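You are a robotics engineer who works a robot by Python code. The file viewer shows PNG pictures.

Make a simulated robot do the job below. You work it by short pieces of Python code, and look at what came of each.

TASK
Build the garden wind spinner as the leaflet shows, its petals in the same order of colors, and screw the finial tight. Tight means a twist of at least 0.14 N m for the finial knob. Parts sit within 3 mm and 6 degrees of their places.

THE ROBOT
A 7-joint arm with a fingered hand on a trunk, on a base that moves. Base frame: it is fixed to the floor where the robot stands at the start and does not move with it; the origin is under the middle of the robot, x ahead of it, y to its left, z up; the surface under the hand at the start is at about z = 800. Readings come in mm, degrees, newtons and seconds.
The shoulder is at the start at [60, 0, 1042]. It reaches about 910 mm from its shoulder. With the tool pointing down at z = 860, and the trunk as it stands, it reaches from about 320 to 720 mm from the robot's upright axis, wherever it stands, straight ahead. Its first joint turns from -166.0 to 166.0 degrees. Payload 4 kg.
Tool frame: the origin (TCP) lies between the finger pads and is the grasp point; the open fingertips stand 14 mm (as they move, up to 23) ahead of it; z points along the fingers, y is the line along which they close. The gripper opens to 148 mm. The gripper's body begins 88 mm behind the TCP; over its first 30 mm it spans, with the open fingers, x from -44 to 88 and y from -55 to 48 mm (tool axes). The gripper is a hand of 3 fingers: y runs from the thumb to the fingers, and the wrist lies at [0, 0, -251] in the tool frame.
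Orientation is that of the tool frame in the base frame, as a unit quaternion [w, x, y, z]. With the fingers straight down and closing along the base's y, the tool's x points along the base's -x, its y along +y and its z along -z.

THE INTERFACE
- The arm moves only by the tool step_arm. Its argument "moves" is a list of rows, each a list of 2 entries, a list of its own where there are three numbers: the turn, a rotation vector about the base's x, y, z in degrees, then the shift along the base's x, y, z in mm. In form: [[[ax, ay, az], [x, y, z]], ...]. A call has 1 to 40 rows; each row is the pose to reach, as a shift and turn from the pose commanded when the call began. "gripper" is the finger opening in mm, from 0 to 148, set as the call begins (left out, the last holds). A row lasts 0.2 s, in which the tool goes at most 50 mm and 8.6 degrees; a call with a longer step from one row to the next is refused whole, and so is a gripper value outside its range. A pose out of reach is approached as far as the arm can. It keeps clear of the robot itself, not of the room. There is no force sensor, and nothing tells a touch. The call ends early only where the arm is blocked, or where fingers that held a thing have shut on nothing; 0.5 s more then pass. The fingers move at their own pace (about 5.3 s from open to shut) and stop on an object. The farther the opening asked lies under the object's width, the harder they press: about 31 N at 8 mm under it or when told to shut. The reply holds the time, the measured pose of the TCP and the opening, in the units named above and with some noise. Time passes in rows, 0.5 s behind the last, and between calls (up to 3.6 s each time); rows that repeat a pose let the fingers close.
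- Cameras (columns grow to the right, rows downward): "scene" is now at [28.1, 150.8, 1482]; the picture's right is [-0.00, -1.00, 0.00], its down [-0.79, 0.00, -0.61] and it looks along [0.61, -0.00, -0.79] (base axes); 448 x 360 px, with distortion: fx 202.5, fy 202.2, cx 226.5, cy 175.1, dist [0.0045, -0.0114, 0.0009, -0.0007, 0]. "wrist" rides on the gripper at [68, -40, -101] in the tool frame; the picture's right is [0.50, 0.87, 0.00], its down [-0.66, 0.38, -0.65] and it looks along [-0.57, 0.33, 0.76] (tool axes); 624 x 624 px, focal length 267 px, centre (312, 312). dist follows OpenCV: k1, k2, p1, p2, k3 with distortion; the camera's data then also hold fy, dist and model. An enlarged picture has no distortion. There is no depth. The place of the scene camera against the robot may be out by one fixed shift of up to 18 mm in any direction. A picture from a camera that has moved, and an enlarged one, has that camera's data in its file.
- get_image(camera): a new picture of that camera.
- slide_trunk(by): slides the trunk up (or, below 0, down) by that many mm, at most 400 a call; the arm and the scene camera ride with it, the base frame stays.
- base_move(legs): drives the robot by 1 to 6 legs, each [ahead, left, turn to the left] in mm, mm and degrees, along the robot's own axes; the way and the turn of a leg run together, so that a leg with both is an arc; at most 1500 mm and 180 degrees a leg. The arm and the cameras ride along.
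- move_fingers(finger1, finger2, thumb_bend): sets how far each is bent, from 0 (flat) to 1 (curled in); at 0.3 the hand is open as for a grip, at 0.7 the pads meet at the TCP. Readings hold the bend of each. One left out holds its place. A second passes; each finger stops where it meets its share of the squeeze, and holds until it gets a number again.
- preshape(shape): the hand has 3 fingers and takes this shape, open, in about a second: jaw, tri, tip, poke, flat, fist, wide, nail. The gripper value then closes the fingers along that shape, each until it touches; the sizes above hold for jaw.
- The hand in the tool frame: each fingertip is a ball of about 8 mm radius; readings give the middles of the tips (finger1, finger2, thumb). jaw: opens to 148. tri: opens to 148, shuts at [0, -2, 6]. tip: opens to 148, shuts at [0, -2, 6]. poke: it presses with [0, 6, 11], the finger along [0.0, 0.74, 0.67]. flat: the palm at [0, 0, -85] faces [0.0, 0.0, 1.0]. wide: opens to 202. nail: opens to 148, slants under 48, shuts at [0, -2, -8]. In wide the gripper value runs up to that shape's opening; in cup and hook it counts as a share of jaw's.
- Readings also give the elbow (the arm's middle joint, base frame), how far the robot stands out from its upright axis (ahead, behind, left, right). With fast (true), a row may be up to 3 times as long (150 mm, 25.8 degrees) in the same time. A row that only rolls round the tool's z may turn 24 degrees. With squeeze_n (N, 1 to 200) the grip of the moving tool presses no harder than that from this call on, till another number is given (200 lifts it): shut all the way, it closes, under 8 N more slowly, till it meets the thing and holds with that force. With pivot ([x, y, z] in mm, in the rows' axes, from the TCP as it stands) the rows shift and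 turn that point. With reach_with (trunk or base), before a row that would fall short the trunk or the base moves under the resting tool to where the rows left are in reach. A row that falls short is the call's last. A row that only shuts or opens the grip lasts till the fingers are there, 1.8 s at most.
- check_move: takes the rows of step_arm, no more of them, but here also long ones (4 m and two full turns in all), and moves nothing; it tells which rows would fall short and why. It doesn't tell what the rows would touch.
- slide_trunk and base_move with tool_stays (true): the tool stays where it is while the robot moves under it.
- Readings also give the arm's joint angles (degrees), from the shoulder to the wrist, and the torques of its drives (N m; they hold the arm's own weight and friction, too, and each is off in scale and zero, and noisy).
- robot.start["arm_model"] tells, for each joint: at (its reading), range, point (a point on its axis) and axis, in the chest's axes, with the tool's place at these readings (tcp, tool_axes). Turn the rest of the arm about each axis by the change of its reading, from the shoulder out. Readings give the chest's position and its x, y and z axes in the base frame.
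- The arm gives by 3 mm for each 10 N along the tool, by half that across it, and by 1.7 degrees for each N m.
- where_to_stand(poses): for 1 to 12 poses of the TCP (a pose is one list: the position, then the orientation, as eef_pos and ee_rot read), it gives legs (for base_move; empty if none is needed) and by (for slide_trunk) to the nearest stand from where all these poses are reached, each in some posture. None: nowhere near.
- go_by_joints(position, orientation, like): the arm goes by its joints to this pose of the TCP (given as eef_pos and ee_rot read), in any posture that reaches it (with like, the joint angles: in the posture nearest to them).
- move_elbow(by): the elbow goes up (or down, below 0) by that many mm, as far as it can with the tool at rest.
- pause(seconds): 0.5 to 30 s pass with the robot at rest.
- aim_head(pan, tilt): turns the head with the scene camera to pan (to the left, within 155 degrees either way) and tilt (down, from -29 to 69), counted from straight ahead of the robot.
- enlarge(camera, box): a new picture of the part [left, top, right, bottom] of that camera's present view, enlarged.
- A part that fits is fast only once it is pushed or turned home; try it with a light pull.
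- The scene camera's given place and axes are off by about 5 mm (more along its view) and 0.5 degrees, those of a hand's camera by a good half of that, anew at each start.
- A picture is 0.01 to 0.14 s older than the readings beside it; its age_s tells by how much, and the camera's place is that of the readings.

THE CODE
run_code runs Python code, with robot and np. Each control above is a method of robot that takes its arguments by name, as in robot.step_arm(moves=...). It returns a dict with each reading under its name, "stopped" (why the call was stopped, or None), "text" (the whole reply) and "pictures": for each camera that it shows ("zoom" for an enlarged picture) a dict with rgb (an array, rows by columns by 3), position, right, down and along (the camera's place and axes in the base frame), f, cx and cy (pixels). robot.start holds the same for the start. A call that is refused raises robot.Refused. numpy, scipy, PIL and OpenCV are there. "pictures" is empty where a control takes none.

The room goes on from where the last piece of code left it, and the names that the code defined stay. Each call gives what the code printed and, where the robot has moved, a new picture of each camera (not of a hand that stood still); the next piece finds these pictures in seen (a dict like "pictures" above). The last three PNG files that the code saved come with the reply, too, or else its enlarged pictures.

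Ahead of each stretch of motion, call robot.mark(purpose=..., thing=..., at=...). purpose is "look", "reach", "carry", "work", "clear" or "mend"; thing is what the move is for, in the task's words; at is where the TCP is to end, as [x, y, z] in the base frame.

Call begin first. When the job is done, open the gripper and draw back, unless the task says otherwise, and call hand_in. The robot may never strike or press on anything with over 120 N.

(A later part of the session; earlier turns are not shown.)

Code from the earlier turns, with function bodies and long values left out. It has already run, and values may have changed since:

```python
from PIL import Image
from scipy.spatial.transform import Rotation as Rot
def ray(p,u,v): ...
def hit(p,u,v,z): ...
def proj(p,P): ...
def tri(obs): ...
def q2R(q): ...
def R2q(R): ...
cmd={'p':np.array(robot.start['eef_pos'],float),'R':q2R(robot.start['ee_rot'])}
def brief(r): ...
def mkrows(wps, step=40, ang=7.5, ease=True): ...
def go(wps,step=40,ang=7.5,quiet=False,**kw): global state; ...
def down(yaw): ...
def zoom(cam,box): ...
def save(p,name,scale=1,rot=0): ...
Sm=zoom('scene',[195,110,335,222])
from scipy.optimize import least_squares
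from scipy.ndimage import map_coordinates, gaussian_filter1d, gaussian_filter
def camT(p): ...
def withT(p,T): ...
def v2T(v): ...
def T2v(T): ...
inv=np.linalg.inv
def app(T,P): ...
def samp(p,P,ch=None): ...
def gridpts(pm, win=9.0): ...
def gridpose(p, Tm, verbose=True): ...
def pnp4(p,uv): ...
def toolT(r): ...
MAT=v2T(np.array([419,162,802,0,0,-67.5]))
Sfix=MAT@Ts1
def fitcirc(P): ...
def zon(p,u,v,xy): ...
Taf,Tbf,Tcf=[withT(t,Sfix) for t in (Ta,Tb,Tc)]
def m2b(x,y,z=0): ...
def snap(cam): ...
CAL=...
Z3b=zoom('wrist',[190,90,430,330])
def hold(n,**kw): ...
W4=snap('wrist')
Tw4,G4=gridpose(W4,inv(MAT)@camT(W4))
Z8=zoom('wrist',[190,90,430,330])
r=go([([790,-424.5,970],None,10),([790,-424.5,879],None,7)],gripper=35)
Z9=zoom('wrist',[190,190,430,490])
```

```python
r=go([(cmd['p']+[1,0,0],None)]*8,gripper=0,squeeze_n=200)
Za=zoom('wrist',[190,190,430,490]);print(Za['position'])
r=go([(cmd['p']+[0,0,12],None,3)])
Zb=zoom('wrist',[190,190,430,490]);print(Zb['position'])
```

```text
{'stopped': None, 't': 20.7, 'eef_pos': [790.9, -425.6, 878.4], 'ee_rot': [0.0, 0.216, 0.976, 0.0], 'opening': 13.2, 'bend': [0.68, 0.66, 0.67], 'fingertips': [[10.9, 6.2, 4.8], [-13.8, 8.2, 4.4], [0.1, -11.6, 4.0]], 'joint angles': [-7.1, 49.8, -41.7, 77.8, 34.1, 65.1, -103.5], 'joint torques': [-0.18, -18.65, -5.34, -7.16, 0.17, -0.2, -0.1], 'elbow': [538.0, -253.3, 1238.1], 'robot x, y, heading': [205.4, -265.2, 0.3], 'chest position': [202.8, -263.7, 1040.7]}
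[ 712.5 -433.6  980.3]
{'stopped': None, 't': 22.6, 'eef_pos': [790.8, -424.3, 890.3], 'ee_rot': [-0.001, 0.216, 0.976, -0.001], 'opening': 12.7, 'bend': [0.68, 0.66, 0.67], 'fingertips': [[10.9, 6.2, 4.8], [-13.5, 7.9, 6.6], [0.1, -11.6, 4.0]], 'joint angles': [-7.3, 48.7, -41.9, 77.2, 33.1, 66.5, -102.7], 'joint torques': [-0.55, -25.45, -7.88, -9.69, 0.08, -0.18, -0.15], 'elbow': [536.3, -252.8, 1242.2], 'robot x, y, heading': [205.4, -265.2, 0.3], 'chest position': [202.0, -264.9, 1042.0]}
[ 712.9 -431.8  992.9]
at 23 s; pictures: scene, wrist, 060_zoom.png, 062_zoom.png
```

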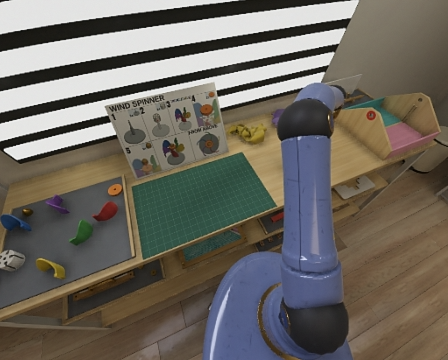

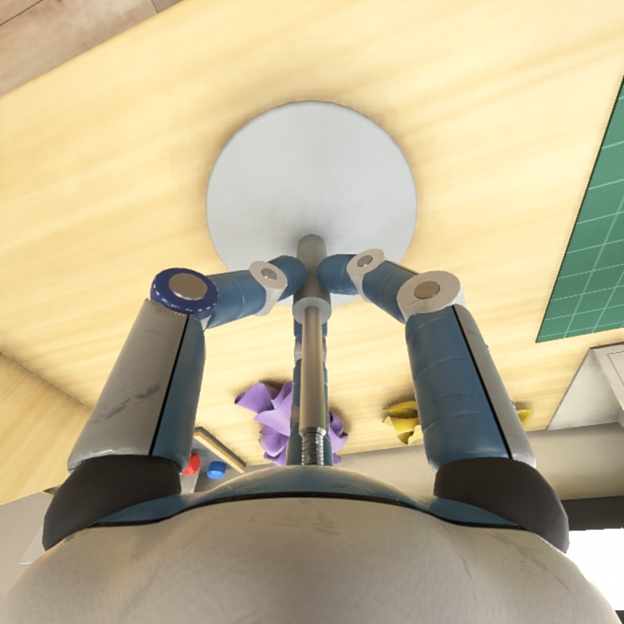

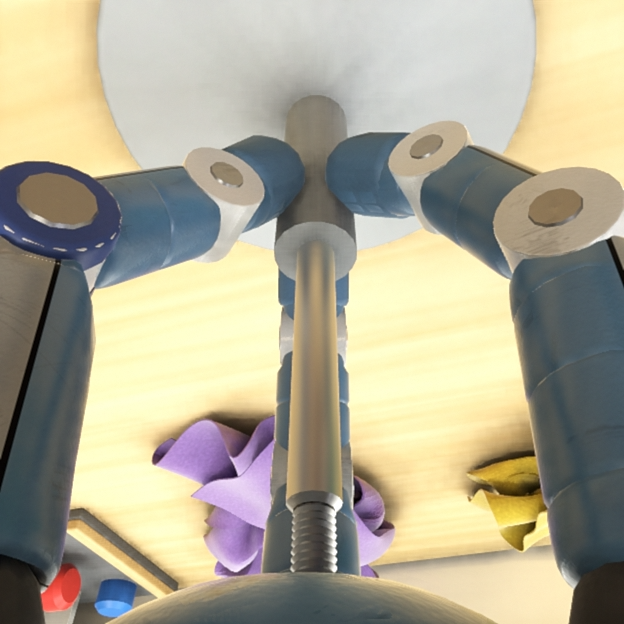

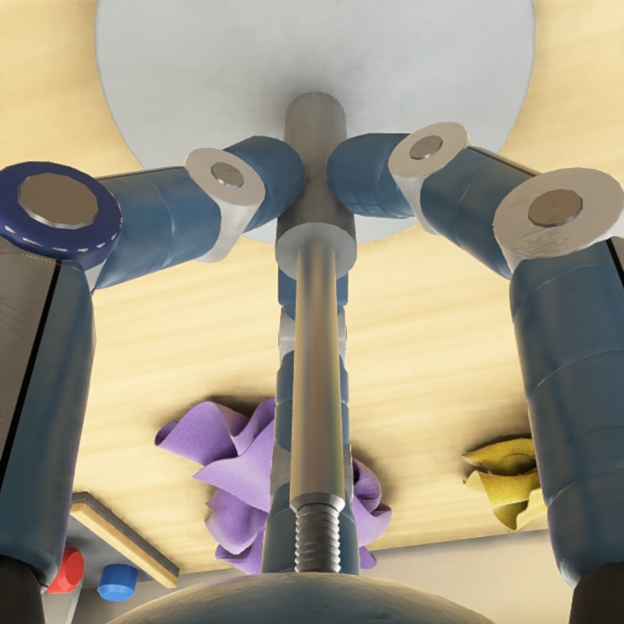

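```python
robot.mark(purpose='carry',thing='stand',at=[565,109,881])
off=cmd['p']-np.array(r['eef_pos'])
r=robot.base_move(legs=[[-175,479,0]]);state=r;brief(r);print(r['text'])
Zc=zoom('wrist',[190,190,430,490]);print(Zc['position'])
W5=snap('wrist')
Tw5,G5=gridpose(W5,inv(MAT)@camT(W5));print(T2v(camT(W5)@inv(Tw5)))
CAL.append(dict(tool=toolT(r),cam=camT(W5),mat=Tw5,w=1))
```

```text
{'stopped': None, 't': 26.6, 'eef_pos': [613.2, 62.7, 890.6], 'ee_rot': [-0.002, 0.216, 0.976, -0.001], 'opening': 12.8, 'bend': [0.68, 0.66, 0.67], 'fingertips': [[10.1, 6.0, 5.4], [-13.5, 7.9, 6.6], [0.1, -11.6, 4.0]], 'joint angles': [-7.3, 48.7, -41.9, 77.2, 33.1, 66.5, -102.7], 'joint torques': [-0.24, -24.67, -7.72, -10.21, 0.09, -0.06, -0.15], 'elbow': [355.6, 239.5, 1242.9], 'robot x, y, heading': [27.1, 224.2, -0.1], 'chest position': [26.2, 223.4, 1041.6]}
t: 26.6
eef_pos: [613.2, 62.7, 890.6]
ee_rot: [-0.002, 0.216, 0.976, -0.001]
opening: 12.8
shape: tri
bend: [0.68, 0.66, 0.67]
fingertips: [[10.1, 6.0, 5.4], [-13.5, 7.9, 6.6], [0.1, -11.6, 4.0]]
joint angles: [-7.3, 48.7, -41.9, 77.2, 33.1, 66.5, -102.7]
joint torques: [-0.24, -24.67, -7.72, -10.21, 0.09, -0.06, -0.15]
elbow: [355.6, 239.5, 1242.9]
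trunk travel left (down, up): [-477.0, 113.0]
robot x, y, heading: [27.1, 224.2, -0.1]
stands out: [648.0, 343.0, 328.0, 307.0]
chest position: [26.2, 223.4, 1041.6]
chest axes: [[1.0, 0.0062, -0.0015], [-0.0062, 1.0, 0.0005], [0.0015, -0.0005, 1.0]]
head pan, tilt: [-0.2, 52.3]
[536.4  55.4 993.8]
grid n 84 rms px 0.057
[418.72 163.07 802.51   0.26   0.02 -67.49]
at 27 s; pictures: scene, wrist, 065_zoom.png
```

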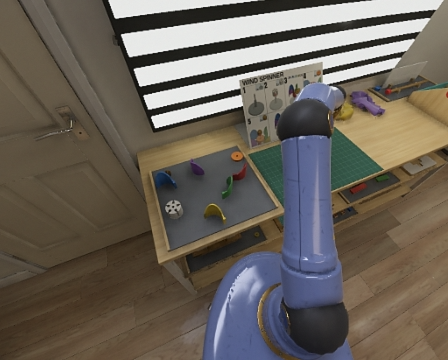

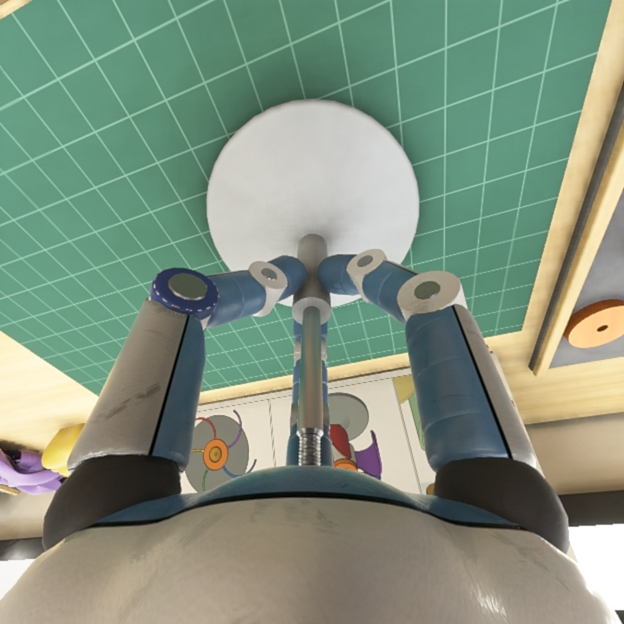

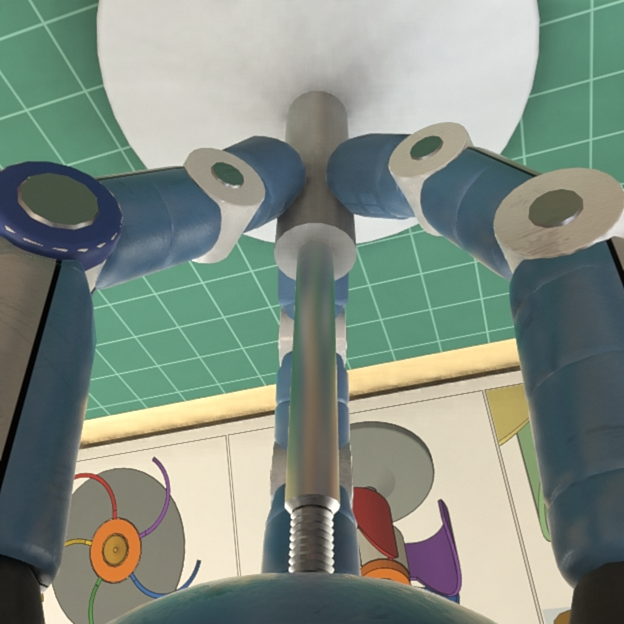

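```python
cmd['p']=np.array(r['eef_pos'],float);cmd['R']=down(-25)
r=go([([572,103,889],None,20),([570,105,879],None,4)])
robot.mark(purpose='clear',thing='stand',at=[570,105,990])
r=go([(cmd['p'],None)],gripper=50,quiet=True)
Wst0=snap('wrist');Zst0=zoom('wrist',[190,190,430,490])
r=go([([570,105,990],None,35)],gripper=85)
Wst=snap('wrist');Zst=zoom('wrist',[250,170,370,290]);Zst_d=zoom('wrist',[210,80,410,280])
def reg(W,r=None,w=1):
    Tm,G=gridpose(W,inv(MAT)@camT(W))
    if Tm is None: print('no grid');return None
    print('mat by this view',T2v(camT(W)@inv(Tm)))
    CAL.append(dict(tool=toolT(r) if r else None,cam=camT(W),mat=Tm,w=w*min(1,len(G)/80)))
    return Tm
Tst0=reg(Wst0);Tst=reg(Wst,r)
```

```text
{'stopped': None, 't': 28.1, 'eef_pos': [570.9, 105.0, 881.9], 'ee_rot': [-0.001, 0.216, 0.976, 0.0], 'opening': 12.7, 'bend': [0.68, 0.66, 0.67], 'fingertips': [[11.6, 5.7, 5.0], [-13.5, 7.9, 6.6], [0.1, -11.6, 4.0]], 'joint angles': [-15.0, 41.4, -42.2, 92.9, 31.6, 58.2, -101.9], 'joint torques': [-0.8, -21.41, -6.72, -8.97, 0.25, -0.13, -0.15], 'elbow': [323.8, 266.0, 1275.6], 'robot x, y, heading': [27.1, 224.0, -0.1], 'chest position': [25.8, 223.5, 1041.6]}
{'stopped': None, 't': 31.5, 'eef_pos': [569.0, 104.0, 991.4], 'ee_rot': [-0.001, 0.216, 0.976, -0.001], 'opening': 84.1, 'bend': [0.47, 0.47, 0.47], 'fingertips': [[42.8, 24.3, 6.1], [-42.8, 25.5, 6.2], [-0.3, -50.8, 5.9]], 'joint angles': [-17.1, 33.6, -46.7, 85.0, 25.0, 72.2, -97.2], 'joint torques': [0.14, -13.19, -4.09, -5.61, 0.06, -0.01, -0.18], 'elbow': [289.7, 261.8, 1308.8], 'robot x, y, heading': [27.1, 224.0, -0.1], 'chest position': [25.0, 222.9, 1042.4]}
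grid n 72 rms px 0.3
mat by this view [418.83 163.82 802.93   0.32   0.01 -67.51]
grid n 117 rms px 0.075
mat by this view [419.5  163.36 802.24   0.28  -0.06 -67.52]
at 31 s; pictures: scene, wrist, 071_zoom.png, 074_zoom.png, 075_zoom.png
```

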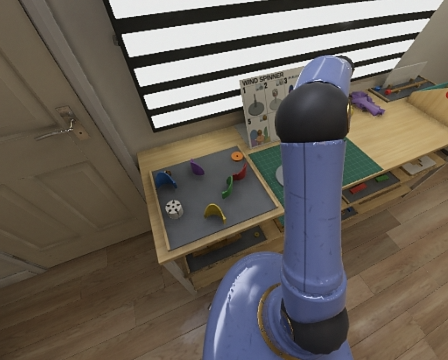

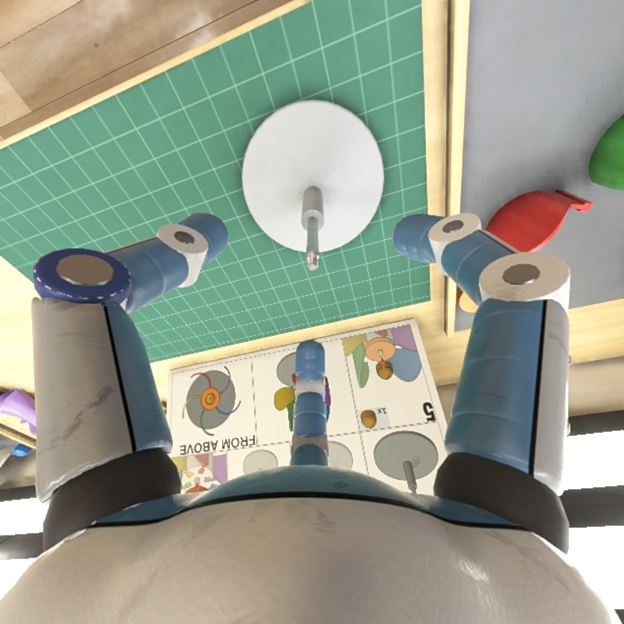

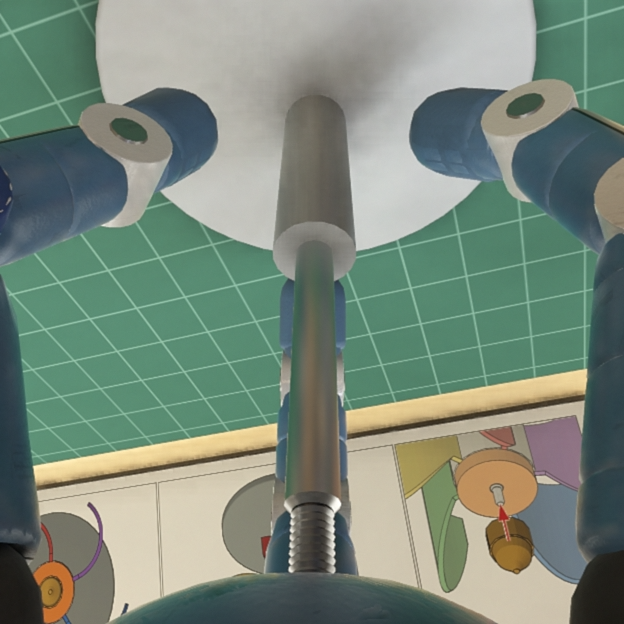

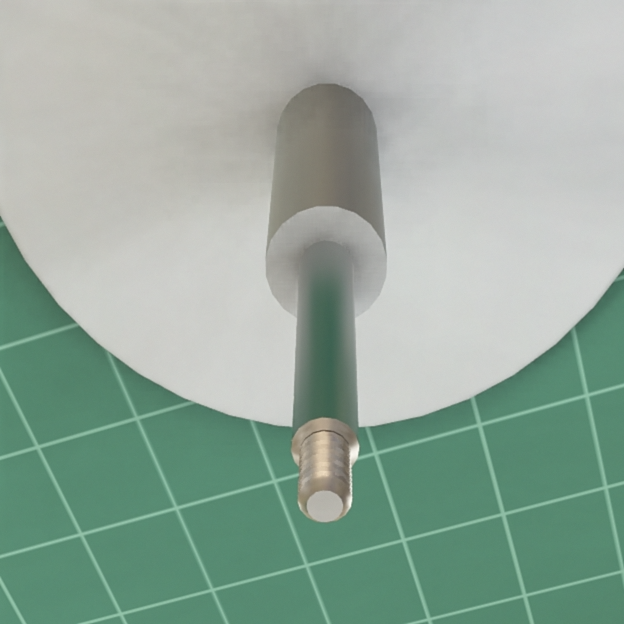

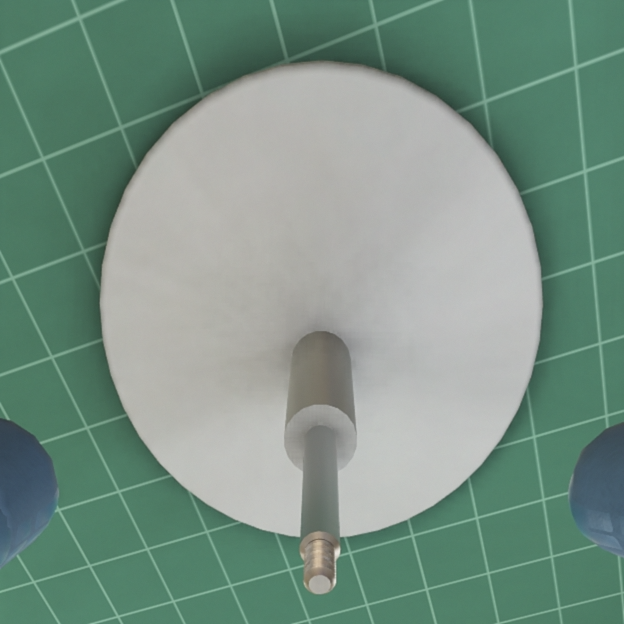

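```python
from PIL import ImageDraw
def edges(p,P,Tn,k,sig=1.0,minc=3):
    uv=proj(p,P);t=proj(p,P+0.05*Tn)-uv;t/=np.linalg.norm(t,axis=1)[:,None]+1e-12;n=np.c_[-t[:,1],t[:,0]]
    key='_g%.1f'%sig
    if key not in p: p[key]=np.stack([gaussian_filter(p['rgb'][...,c].astype(np.float32),sig) for c in range(3)],-1)
    im=p[key];s=np.arange(-k-1,k+1.01,0.5)
    pr=0
    for tt in (-1,0,1):
        q=uv[:,None,:]+s[None,:,None]*n[:,None,:]+tt*t[:,None,:]-0.5
        pr=pr+np.stack([map_coordinates(im[...,c],[q[...,1],q[...,0]],order=1,mode='nearest') for c in range(3)],-1)/3
    g=np.linalg.norm(pr[:,2:]-pr[:,:-2],axis=-1);s2=s[1:-1]
    gw=g*np.exp(-0.5*(s2/(1.2*k))**2)
    i=np.clip(gw.argmax(1),1,len(s2)-2);a=np.arange(len(P))
    den=g[a,i-1]-2*g[a,i]+g[a,i+1];d=np.clip(0.5*(g[a,i-1]-g[a,i+1])/np.where(abs(den)<1e-6,-1e-6,den),-1,1)
    o=s2[i]+0.5*d;H_,W_=im.shape[:2]
    ok=(g[a,i]>minc)&(abs(o)<k-0.3)&(uv[:,0]>3)&(uv[:,1]>3)&(uv[:,0]<W_-3)&(uv[:,1]<H_-3)
    return uv+o[:,None]*n,n,ok
def efit(pics,model,x0,ks=(8,4,3),prior=None,fs=0.5,verbose=True,vis=None):
    # model(x,i)->(P,T) for picture i; vis(x,i)->mask
    x=np.array(x0,float)
    for k in ks:
        D=[]
        for i,p in enumerate(pics):
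            P,Tn=model(x,i);e,n,ok=edges(p,P,Tn,k)
            if vis is not None: ok&=vis(x,i)
            D.append((e,n,ok))
        def f(y):
            o=[((proj(p,model(y,i)[0])-D[i][0])*D[i][1]).sum(1)[D[i][2]] for i,p in enumerate(pics)]
            if prior is not None: o.append(prior(y))
            return np.concatenate(o)
        s=least_squares(f,x,loss='cauchy',f_scale=max(fs,k/6));x=s.x
    if verbose: print('n',[int(d[2].sum()) for d in D],'med res',round(float(np.median(abs(s.fun))),2),'x',x)
    efit.last=s
    return x
def circ(c,r,a0=0,a1=360,n=60):
    a=np.radians(np.linspace(a0,a1,n));return np.array(c)+r*np.c_[np.cos(a),np.sin(a),0*a],np.c_[-np.sin(a),np.cos(a),0*a]
def seg(a,b,n=10,m=0.1):
    a=np.array(a,float);b=np.array(b,float);s=np.linspace(m,1-m,n)[:,None];return a+(b-a)*s,np.tile((b-a)/np.linalg.norm(b-a),(n,1))
def cat(L): return np.concatenate([l[0] for l in L]),np.concatenate([l[1] for l in L])
def overlay(p,Ps,name=None,scale=1.6,cols=('red','cyan','yellow','magenta'),rad=1):
    im=Image.fromarray(p['rgb'].astype(np.uint8));im=im.resize((int(im.width*scale),int(im.height*scale)),Image.LANCZOS);d=ImageDraw.Draw(im)
    for P,c_ in zip(Ps,cols):
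        if len(P)==0: continue
        for u,v in proj(p,P)*scale-0.5: d.ellipse([u-rad+.5,v-rad+.5,u+rad+.5,v+rad+.5],fill=c_)
    if name: im.save(name)
    return im
T0z,_=gridpose(Zst0,Tst0);Tdz,_=gridpose(Zst_d,Tst)
print(T2v(inv(Tst0)@T0z),T2v(inv(Tst)@Tdz))
pa,pb,pc=withT(Zst0,MAT@Tst0),withT(Zst,MAT@Tst),withT(Zst_d,MAT@Tst)
X,_=tri([(pa,314,253),(pb,326,265)]);print(X,_,zon(pb,325,506,X[:2]),zon(pb,325,450,X[:2]))
def mrod(x,i):
    c=x[:2]
    if i==0: return cat([circ([*c,x[2]],x[3],50,320),circ([*c,x[4]],x[5],100,270,25)])
    if i==1: return cat([circ([*c,x[2]],x[3],50,320),circ([*c,x[4]],x[5],80,290,25),circ([*c,x[6]],x[7],n=25)])
    return circ([*c,x[8]],x[9],20,140+200,90)
xr=efit([pa,pb,pc],mrod,[*X,8,943,4,956,2,807,70])
overlay(pb,[mrod(xr,1)[0]],'a.png');overlay(pc,[mrod(xr,2)[0]],'b.png')
S3=snap('scene');S3t=zoom('scene',[140,135,290,255]);save(S3t,'c.png',2.2)
```

```text
grid n 36 rms px 0.027
grid n 20 rms px 0.04
[ 0.14  0.06 -0.01  0.01 -0.02 -0.01] [ 0.02 -0.17  0.03 -0.02 -0.   -0.  ]
[572.01 104.24 891.72] [0.0731273327258728, 0.07312733272583442] [572.   104.36 959.58] [572.   104.32 947.04]
n [67, 85, 90] med res 0.23 x [572.21 104.36 892.07   8.97 940.78   3.99 957.47   2.83 810.54  69.74]
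at 31 s; pictures: a.png, b.png, c.png
```

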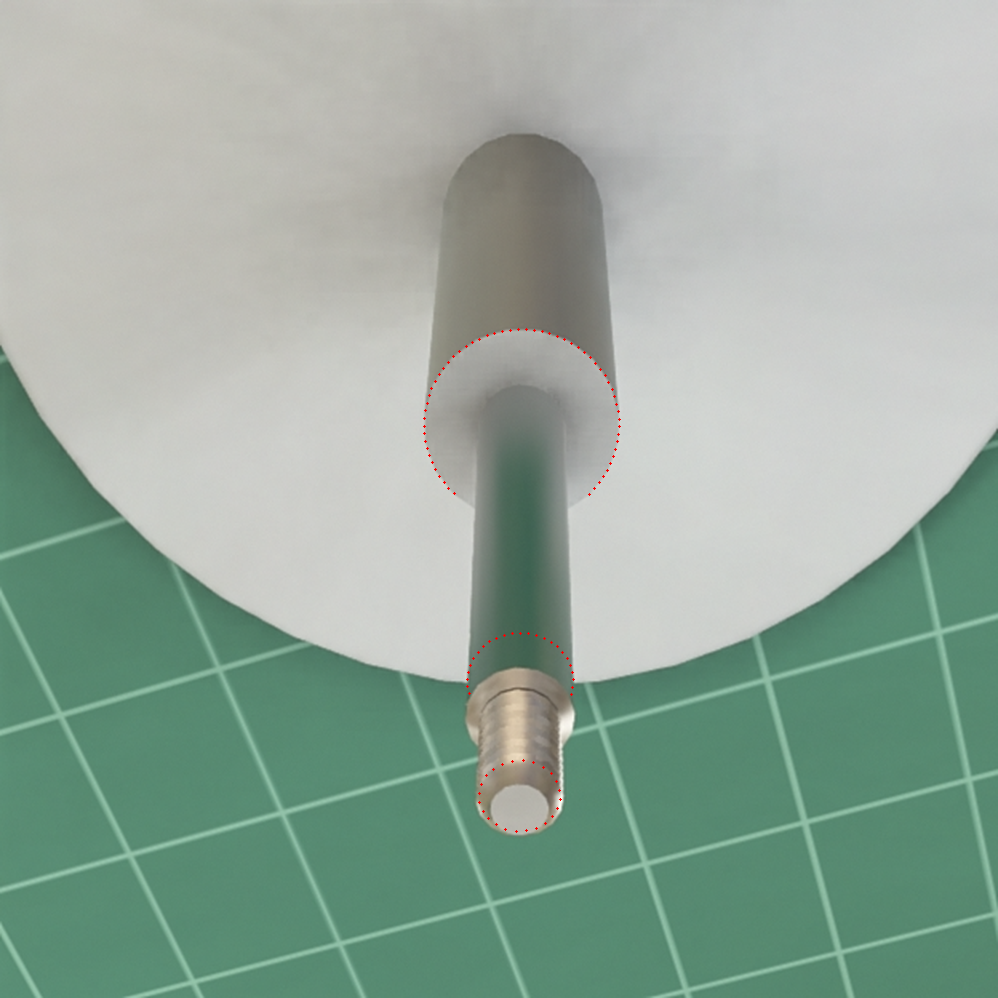

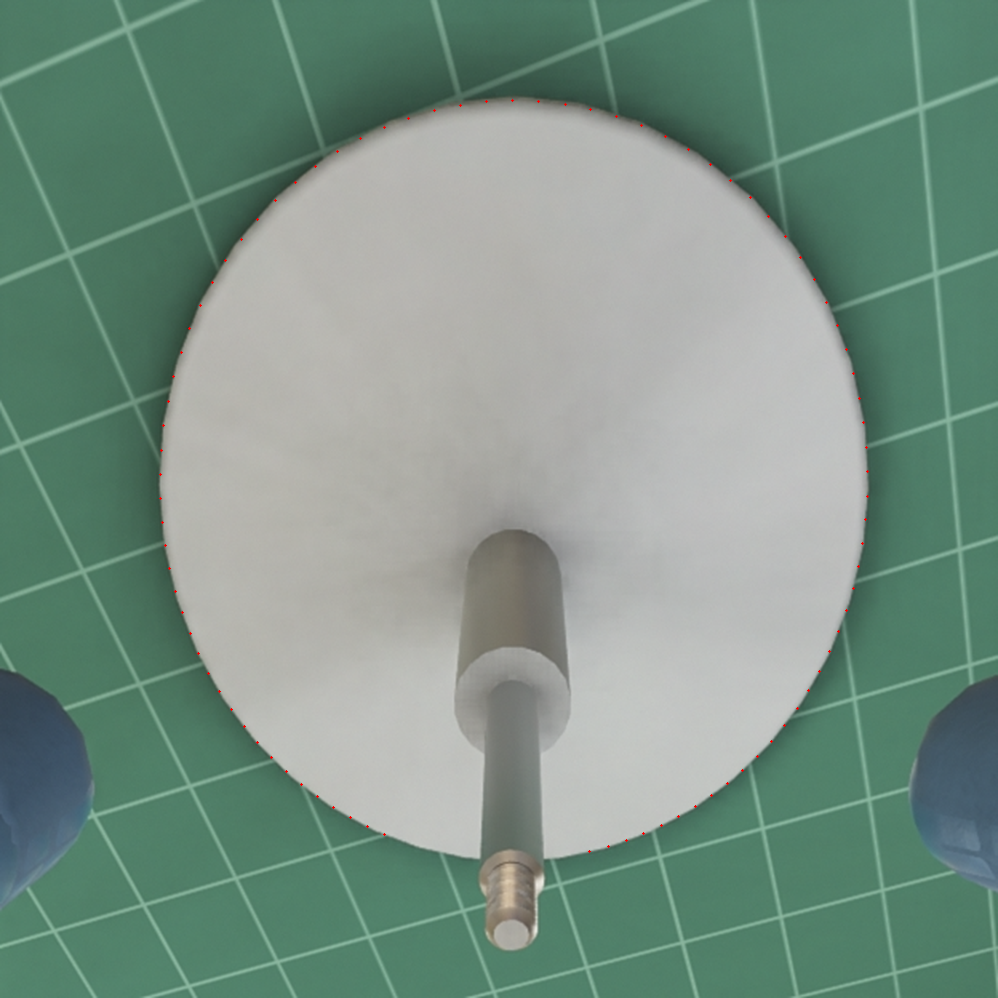

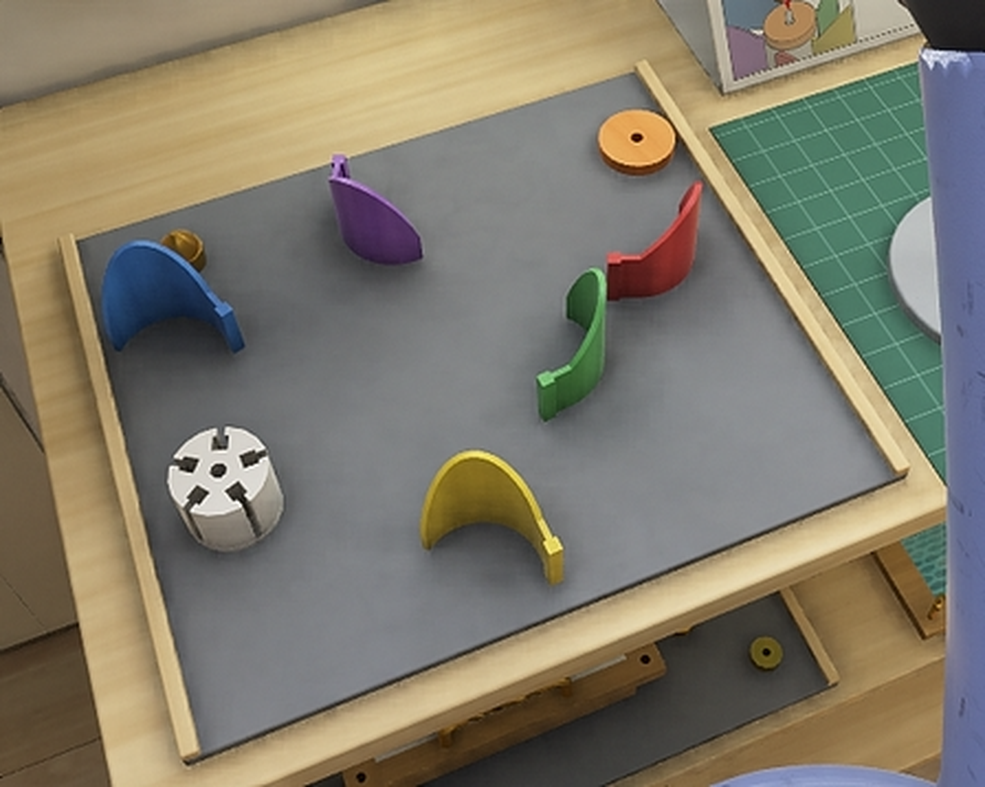

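```python
ROD=xr[:2].copy()
dS=inv(camT(Sm))@Sfix
Sg=zoom('scene',[240,125,390,225]);Tsg,_=gridpose(Sg,inv(MAT)@camT(Sg)@dS);print(T2v(inv(camT(Sg))@MAT@Tsg),T2v(dS))
Sfix3=MAT@Tsg
def zat(cam,P,half,base=None):
    p=base if base is not None else snap(cam)
    u,v=proj(p,P)[0];h2=half*(0.8 if cam=='scene' else 1)
    Wd,Hd=(448,360) if cam=='scene' else (624,624)
    u=np.clip(u,half,Wd-half);v=np.clip(v,h2,Hd-h2)
    return zoom(cam,[round(u-half),round(v-h2),round(u+half),round(v+h2)])
S3f=withT(S3,Sfix3)
loc=dict(hub=(411,571,830),yellow=(385,430,835),green=(480,370,835),red=(580,325,835),purple=(600,505,835),blue=(525,620,835),finial=(580,620,815),cap=(682,335,810))
SZ={k:withT(zat('scene',v,20,S3f),Sfix3) for k,v in loc.items()}
def mont(ims,name,nc=2):
    ims=[i if isinstance(i,Image.Image) else Image.fromarray(i['rgb'].astype(np.uint8)) for i in ims]
    w=max(i.width for i in ims);h=max(i.height for i in ims);M=Image.new('RGB',(w*nc,h*((len(ims)+nc-1)//nc)))
    for k,i in enumerate(ims): M.paste(i,((k%nc)*w,(k//nc)*h))
    M.save(name)
save(SZ['yellow'],'a.png',2);save(SZ['hub'],'b.png',2);mont([SZ[k] for k in ('green','red','purple','blue','finial','cap')],'c.png',3)
```

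```text
grid n 51 rms px 0.042
[-2.24 -6.32  3.79 -0.07 -0.14  0.54] [-2.33 -5.36  3.28 -0.06 -0.14  0.54]
at 31 s; pictures: a.png, b.png, c.png
```

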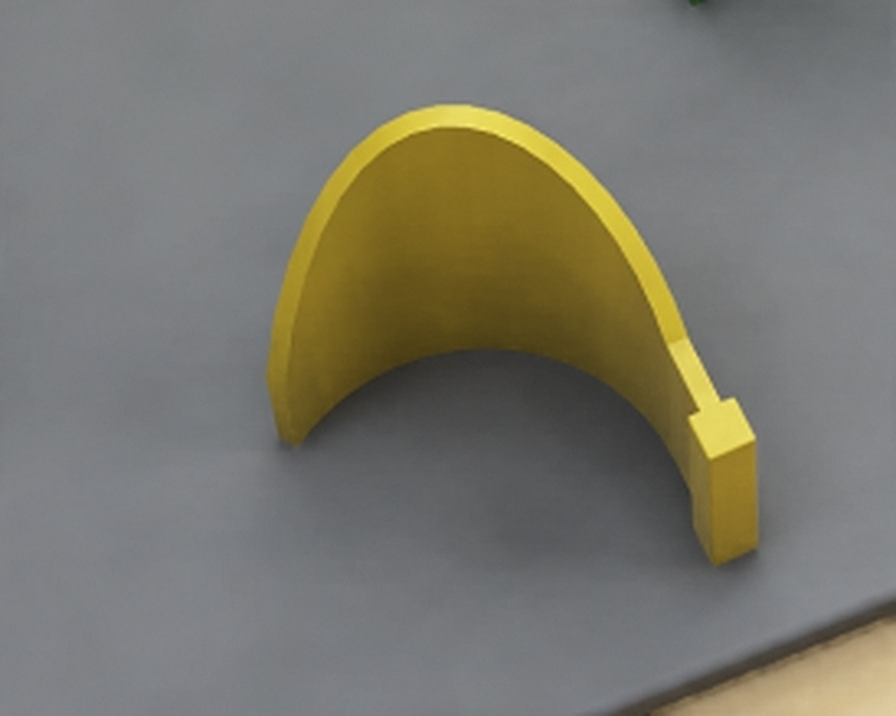

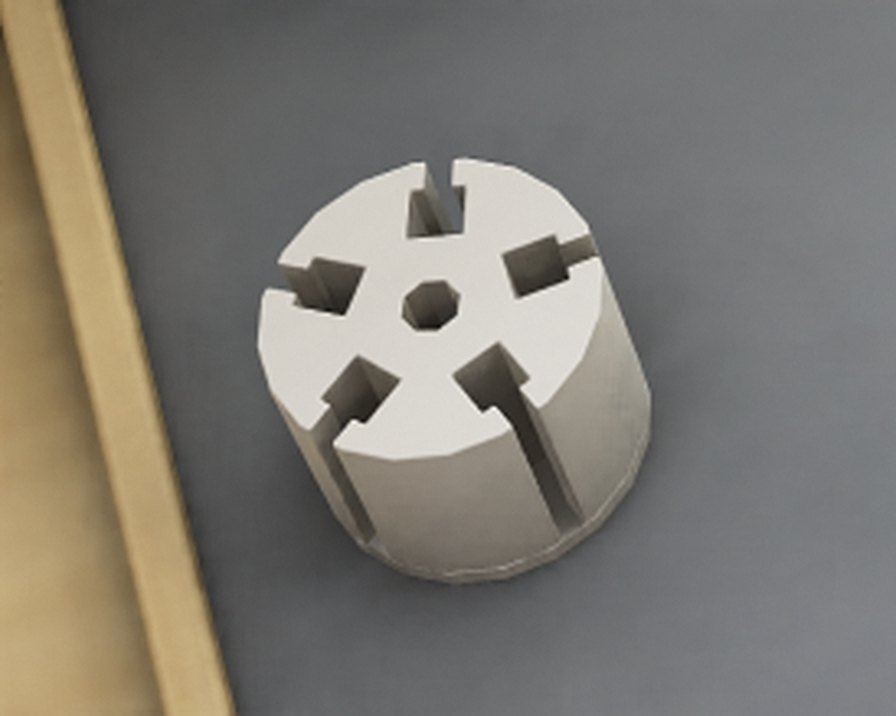

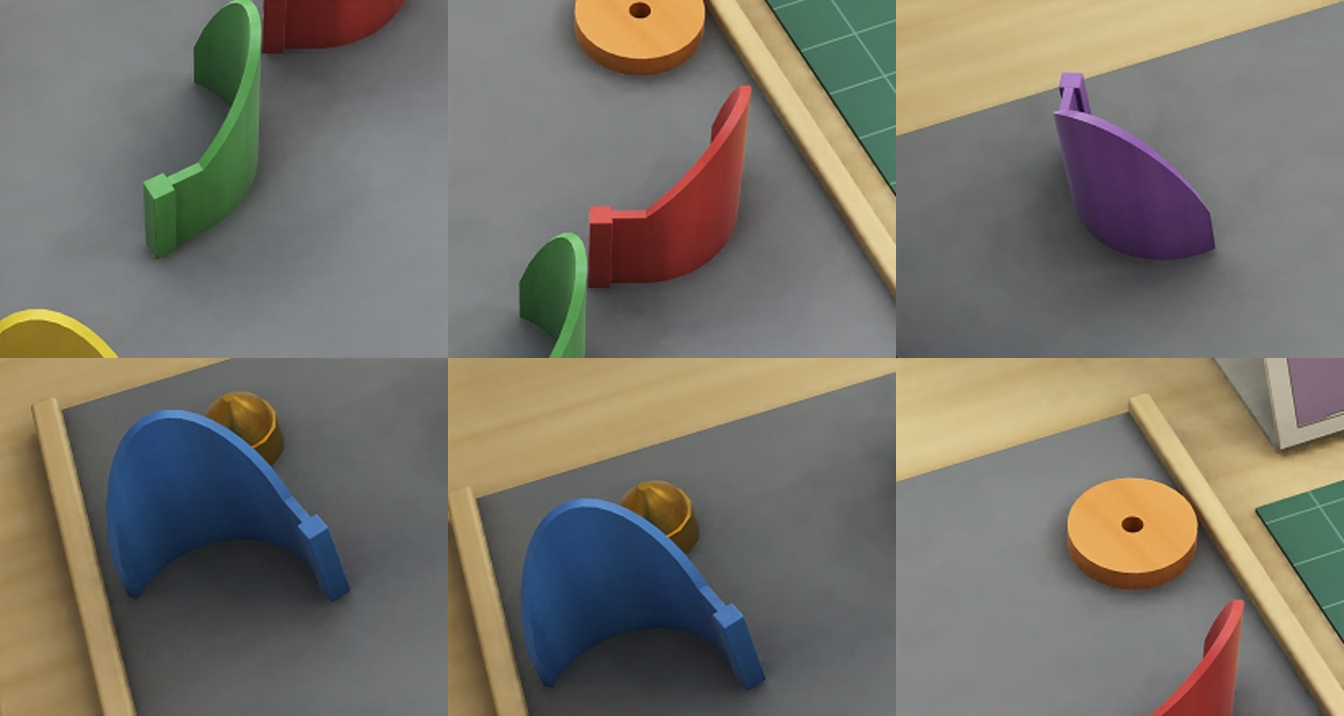

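```python
Hh,res=tri([(SZ['hub'],431/2,305/2),(Taf,189/2.2,330/2.2)]);print('hub top',Hh,res)
for u,v in [(453,376),(499,341),(528,377),(482,413),(494,405),(518,388),(511,427),(536,408)]: print(hit(SZ['hub'],u/2,v/2,Hh[2])-Hh)
Y=SZ['yellow']
for a_,b_ in [((708,458),(858,499)),((755,439),(886,487)),((735,398),(876,465)),((689,416),(845,477)),((716,565),(899,571)),((759,547),(924,559)),((677,343),(851,431)),((292,445),(651,496))]:
    print(tri([(Y,a_[0]/2,a_[1]/2),(Taf,b_[0]/2.2,b_[1]/2.2)]))
```

```text
hub top [407.74 567.23 852.79] [0.018627784196055607, 0.018627784196177413]
[-12.53  -5.4    0.  ]
[ -6.46 -11.67   0.  ]
[-12.79 -17.13   0.  ]
[-18.96 -10.89   0.  ]
[-17.59 -12.55   0.  ]
[-14.68 -15.85   0.  ]
[-21.39 -15.74   0.  ]
[-18.16 -19.15   0.  ]
(array([362.29, 390.1 , 843.63]), [0.20996807416064614, 0.20996807416034627])
(array([364.28, 382.92, 845.96]), [0.22125032623913127, 0.22125032623906732])
(array([369.92, 385.98, 847.58]), [0.1269365065193859, 0.1269365065194957])
(array([366.74, 392.99, 847.79]), [0.25318968693475186, 0.25318968693495836])
(array([361.48, 389.57, 805.66]), [0.14311815976346928, 0.14311815976355058])
(array([363.26, 382.7 , 808.59]), [0.061471637953549756, 0.061471637953476786])
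(array([380.63, 394.98, 845.15]), [0.04647390671343561, 0.04647390671333882])
(array([382.08, 457.96, 807.86]), [0.3590499491782458, 0.35904994917822597])
at 31 s; pictures: none, as the robot has not moved
```

```python
def Rz(a): return Rot.from_euler('z',a,degrees=True).as_matrix()
def PT(x,y,z,yaw,rx=0,ry=0):
    T=np.eye(4);T[:3,:3]=Rz(yaw)@Rot.from_rotvec(np.radians([rx,ry,0])).as_matrix();T[:3,3]=[x,y,z];return T
def unPT(T):
    f=lambda v:Rot.from_matrix(PT(0,0,0,*v)[:3,:3].T@T[:3,:3]).as_rotvec()
    s=least_squares(f,[np.degrees(np.arctan2(T[1,0],T[0,0])),0,0]);return np.r_[T[:3,3],s.x]
def xf(T,PTn): return app(T,PTn[0]),PTn[1]@T[:3,:3].T
def hubedges(g):
    ri,ro,w,wn,R,rh=g;L=[]
    xo=np.sqrt(R*R-wn*wn/4)
    one=cat([seg([ri,-w/2,0],[ri,w/2,0],6,.15)]+[seg([ri,s*w/2,0],[ro,s*w/2,0],6,.15) for s in(1,-1)]+[seg([ro,s*w/2,0],[ro,s*wn/2,0],2,.35) for s in(1,-1)]+[seg([ro,s*wn/2,0],[xo,s*wn/2,0],4,.2) for s in(1,-1)]+[circ([0,0,0],R,9,63,10)])
    return cat([xf(PT(0,0,0,72*k),one) for k in range(5)]+[circ([0,0,0],rh,0,345,24)])
g0=[13,21.5,8.7,4.5,26.7,4.4]
xh=efit([SZ['hub'],Taf],lambda x,i:xf(PT(*x[:4]),hubedges(x[4:])),[*Hh,-138.3,*g0],ks=(4,2,2))
HG=xh[4:].copy()
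overlay(SZ['hub'],[xf(PT(*xh[:4]),hubedges(HG))[0]],'a.png',2)
# petal bottom curve
B=np.array([hit(Y,u/2,v/2,807) for u,v in [(301,442),(330,409),(370,378),(420,357),(480,349),(540,357),(600,382),(645,418),(675,461)]])
print(fitcirc(B))
c4=np.array([hit(Y,u/2,v/2,847) for u,v in [(708,458),(755,439),(735,398),(689,416),(710,404),(677,343)]]);print(c4,c4[:4].mean(0))
cy,ry,_=fitcirc(B)
def oncyl(p,u,v,c,r,far=True):
    o,d=ray(p,u,v);a=d[:2]@d[:2];b=2*d[:2]@(o[:2]-c);cc_=(o[:2]-c)@(o[:2]-c)-r*r;t=(-b+(1 if far else -1)*np.sqrt(max(0,b*b-4*a*cc_)))/2/a;return o+t*d
for u,v in [(640,282),(600,219),(550,169),(500,137),(450,126),(400,139),(360,176),(325,232),(300,302)]:
    P=oncyl(Y,u/2,v/2,cy,ry);print(P,np.degrees(np.arctan2(P[1]-cy[1],P[0]-cy[0])))
```

```text
n [224, 224] med res 0.12 x [ 408.21  567.6   851.64 -138.14   12.56   21.46    8.88    4.38   26.76    4.4 ]
(array([364.52, 427.65]), np.float64(34.38211805289833), array([-0.19, -0.07,  0.25,  0.25,  0.01, -0.24, -0.21,  0.01,  0.18]))
[[360.47 390.05 847.  ]
 [363.54 382.93 847.  ]
 [370.35 385.98 847.  ]
 [367.4  392.98 847.  ]
 [369.37 389.79 847.  ]
 [379.64 394.93 847.  ]] [365.44 387.98 847.  ]
[385.55 400.45 855.77] -52.27800437878103
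[391.52 406.36 864.89] -38.24689899263411
[395.97 413.76 872.54] -23.827182683854364
[398.27 421.11 878.36] -10.964591935504956
[398.89 428.54 880.72] 1.4896749395155695
[397.82 436.18 878.75] 14.364991942895905
[395.45 442.66 871.68] 25.885894114889485
[391.71 448.68 860.94] 37.724538402368644
[387.16 453.52 846.76] 48.805799304912995
at 31 s; pictures: a.png
```

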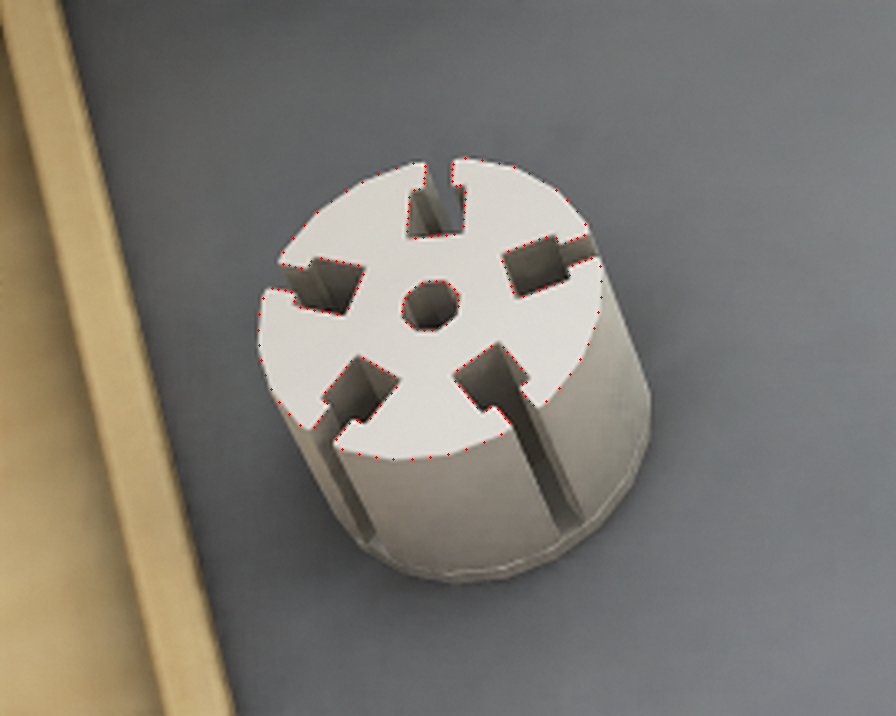

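```python
from scipy.interpolate import CubicSpline
def petalgeo(g):
    bl,bw,h,t,x0,Ra,A=g[:7];prof=CubicSpline(np.linspace(0,1,9),np.r_[h,g[7:15]])
    def cur(s,side,top):
        a=np.radians(A)*s;r=Ra-side*t/2
        return np.c_[x0+r*np.sin(a),Ra-r*np.cos(a),prof(s) if top else 0*s]
    return bl,bw,h,t,x0,cur
def petaledges(g):
    bl,bw,h,t,x0,cur=petalgeo(g);L=[]
    C=[(-bl/2,-bw/2),(-bl/2,bw/2),(bl/2,bw/2),(bl/2,-bw/2)]
    for c_ in C: L.append(seg([*c_,0],[*c_,h],12,.06))
    for z in (0,h):
        for a_,b_ in [(0,1),(1,2),(3,0)]: L.append(seg([*C[a_],z],[*C[b_],z],6,.18))
        for s in (1,-1): L.append(seg([bl/2,s*t/2,z],[x0,s*t/2,z],6,.18))
    s=np.linspace(.02,.98,36)
    for side in (1,-1):
        for top in (0,1):
            P=cur(s,side,top);Tn=cur(s+1e-3,side,top)-P;L.append((P,Tn/np.linalg.norm(Tn,axis=1)[:,None]))
        L.append(seg(cur(np.array([1.]),side,0)[0],cur(np.array([1.]),side,1)[0],5,.15))
    return cat(L)
def petalmesh(g):
    bl,bw,h,t,x0,cur=petalgeo(g);Q=[]
    def box(x0_,x1,w):
        C=[(x0_,-w/2),(x0_,w/2),(x1,w/2),(x1,-w/2)]
        for k in range(4): Q.append([[*C[k],0],[*C[(k+1)%4],0],[*C[(k+1)%4],h],[*C[k],h]])
        Q.append([[*c_,h] for c_ in C]);Q.append([[*c_,0] for c_ in C])
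    box(-bl/2,bl/2,bw);box(bl/2,x0,t)
    s=np.linspace(0,1,25);R4=[cur(s,1,0),cur(s,1,1),cur(s,-1,1),cur(s,-1,0)]
    for i in range(24):
        for k in range(4): Q.append([R4[k][i],R4[k][i+1],R4[(k+1)%4][i+1],R4[(k+1)%4][i]])
    Q.append([r_[-1] for r_ in R4]);Q=np.array(Q,float)
    return np.concatenate([Q[:,[0,1,2]],Q[:,[0,2,3]]])
def unocc(P,o,Tr,eps=0.6):
    d=o-P;L=np.linalg.norm(d,axis=1);d=d/L[:,None]
    e1=Tr[:,1]-Tr[:,0];e2=Tr[:,2]-Tr[:,0]
    hh=np.cross(d[:,None,:],e2[None]);a=(hh*e1).sum(-1);a=np.where(abs(a)<1e-9,1e-9,a)
    s=P[:,None,:]-Tr[None,:,0];u=(s*hh).sum(-1)/a;q=np.cross(s,e1[None]);v=(q*d[:,None,:]).sum(-1)/a;t=(q*e2).sum(-1)/a
    return ~((u>=0)&(v>=0)&(u+v<=1)&(t>eps)&(t<L[:,None])).any(1)
def pvis(T,g,p): return unocc(petaledges(g)[0],app(inv(T),p['position']),petalmesh(g))
PG=np.array([7.6,7.6,40,3.2,15,36,126,50,59.5,68,73.3,72.3,63,46,22])
x=efit([Y,Taf],lambda x,i:xf(PT(*x[:4]),petaledges(x[4:])),[365.44,387.98,807,23.5,*PG],ks=(4,3,2,2),vis=lambda x,i:pvis(PT(*x[:4]),x[4:],[Y,Taf][i]))
PG=x[4:].copy();PP={'yellow':x[:4].copy()}
def pshow(p,T,name=None,scale=1.6): return overlay(p,[app(T,petaledges(PG)[0])[pvis(T,PG,p)]],name,scale)
pshow(Y,PT(*x[:4]),'a.png',2)
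ini=dict(green=((158,184),(201,165),(195,83),Tcf),red=((601-448,213),(647-448,214),None,Tcf),purple=((1071-896,80),(1066-896,103),(1213-896,246),Tbf),blue=((313,525-358),(290,501-358),(133,596-358),Tbf))
ims=[]
for k,(a_,b_,tip,p2) in ini.items():
    p=SZ[k];A_=hit(p,*a_,847);B_=hit(p,*b_,847);yaw=np.degrees(np.arctan2(*(B_-A_)[[1,0]]))
    if tip:
        tl=petalgeo(PG)[5](np.array([1.]),0,0)[0];B_=hit(p,*tip,807);yaw=np.degrees(np.arctan2(*(B_-A_)[[1,0]])-np.arctan2(tl[1],tl[0]))
    PP[k]=efit([p,p2],lambda x,i:xf(PT(*x),petaledges(PG)),[*A_[:2],807,yaw],ks=(10,6,3,2),vis=lambda x,i:pvis(PT(*x),PG,[p,p2][i]))
    ims.append(pshow(p,PT(*PP[k]),None,1.4))
mont(ims,'b.png')
```

```text
n [200, 189] med res 0.1 x [365.59 388.   807.64  25.39   7.72   7.85  38.86   3.67  15.83  36.08 124.82  49.89  60.45  68.66  73.    71.85  63.84  47.87  21.59]
n [172, 152] med res 0.19 x [468.66 392.5  807.47 -61.19]
n [167, 149] med res 0.17 x [554.96 351.43 808.11 -89.89]
n [139, 137] med res 0.1 x [ 636.45  527.03  808.8  -183.96]
n [188, 189] med res 0.13 x [518.78 583.54 807.51  41.06]
at 31 s; pictures: a.png, b.png
```

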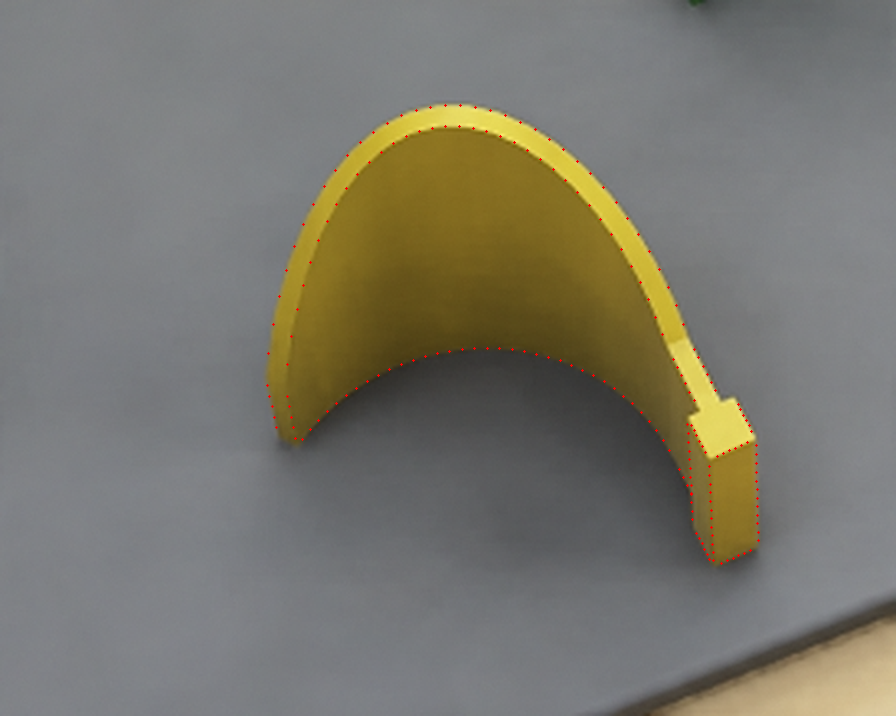

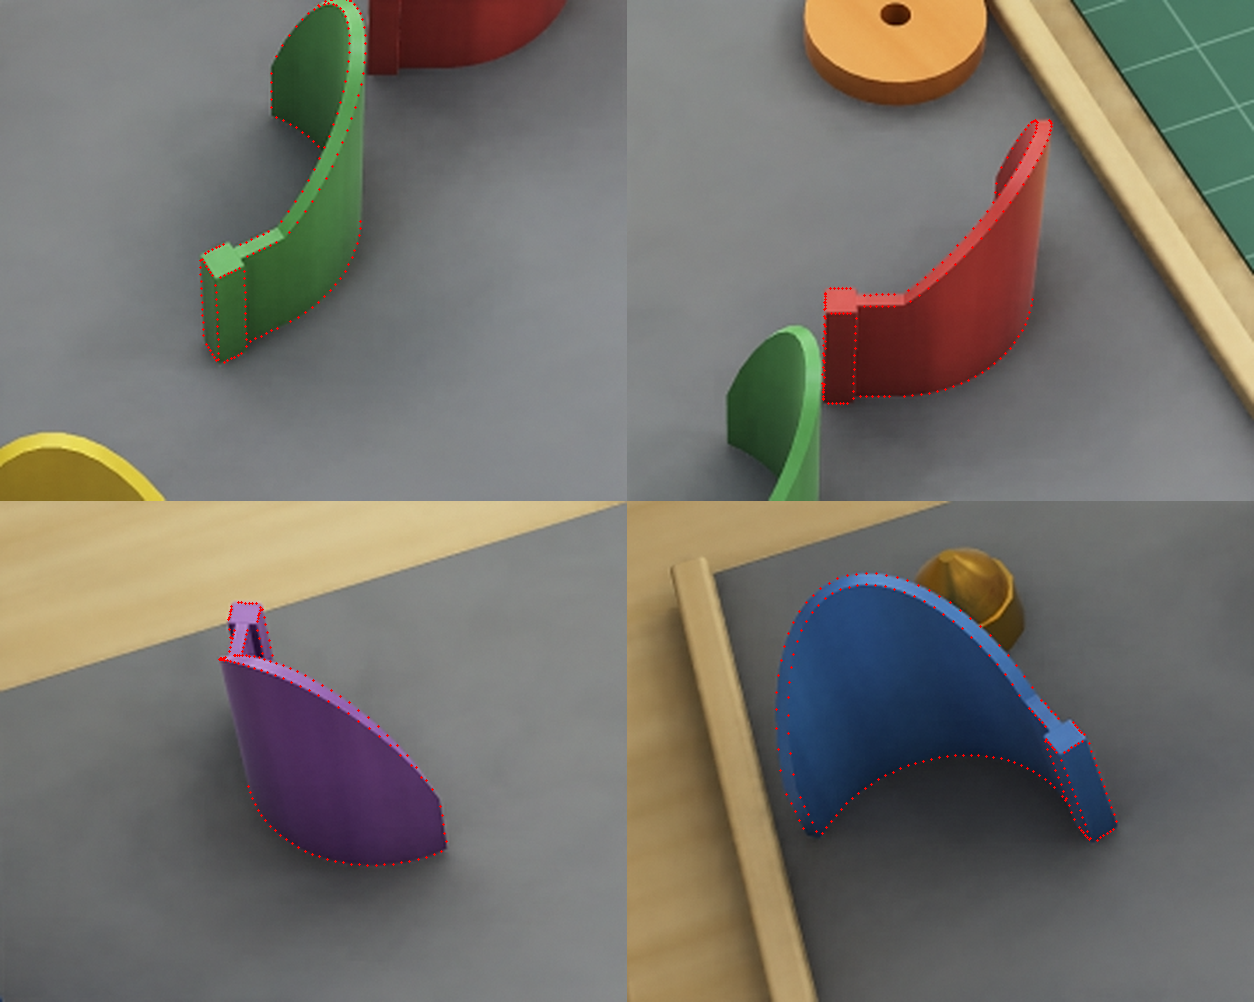

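```python
robot.mark(purpose='reach',thing='hub',at=[408,568,837])
r=go([([470,400,965],down(0),45),([420,540,925],down(10),40),([408,567.6,880],down(11.9),25)],gripper=80)
Wh=snap('wrist');Zh=zat('wrist',[408,568,851],70,Wh)
x=efit([Zh],lambda x,i:xf(PT(*x),hubedges(HG)),[*xh[:4],0,0],ks=(16,10,5,3,2))
overlay(Zh,[xf(PT(*x),hubedges(HG))[0]],'a.png')
```

```text
{'stopped': None, 't': 34.7, 'eef_pos': [408.1, 569.1, 881.0], 'ee_rot': [0.0, -0.104, 0.995, -0.001], 'opening': 80.2, 'bend': [0.48, 0.48, 0.49], 'fingertips': [[41.4, 24.0, 6.4], [-41.6, 23.9, 6.2], [0.9, -48.5, 6.7]], 'joint angles': [-68.8, 33.7, -29.7, 99.8, 20.2, 52.0, -70.8], 'joint torques': [-0.99, -13.7, -2.89, -4.94, 0.18, -0.16, -0.1], 'elbow': [177.0, 416.8, 1305.2], 'robot x, y, heading': [27.1, 224.0, -0.1], 'chest position': [24.7, 222.9, 1041.9]}
n [210] med res 0.28 x [ 406.92  566.58  851.33 -138.09   -0.37    0.48]
at 35 s; pictures: scene, wrist, a.png
```

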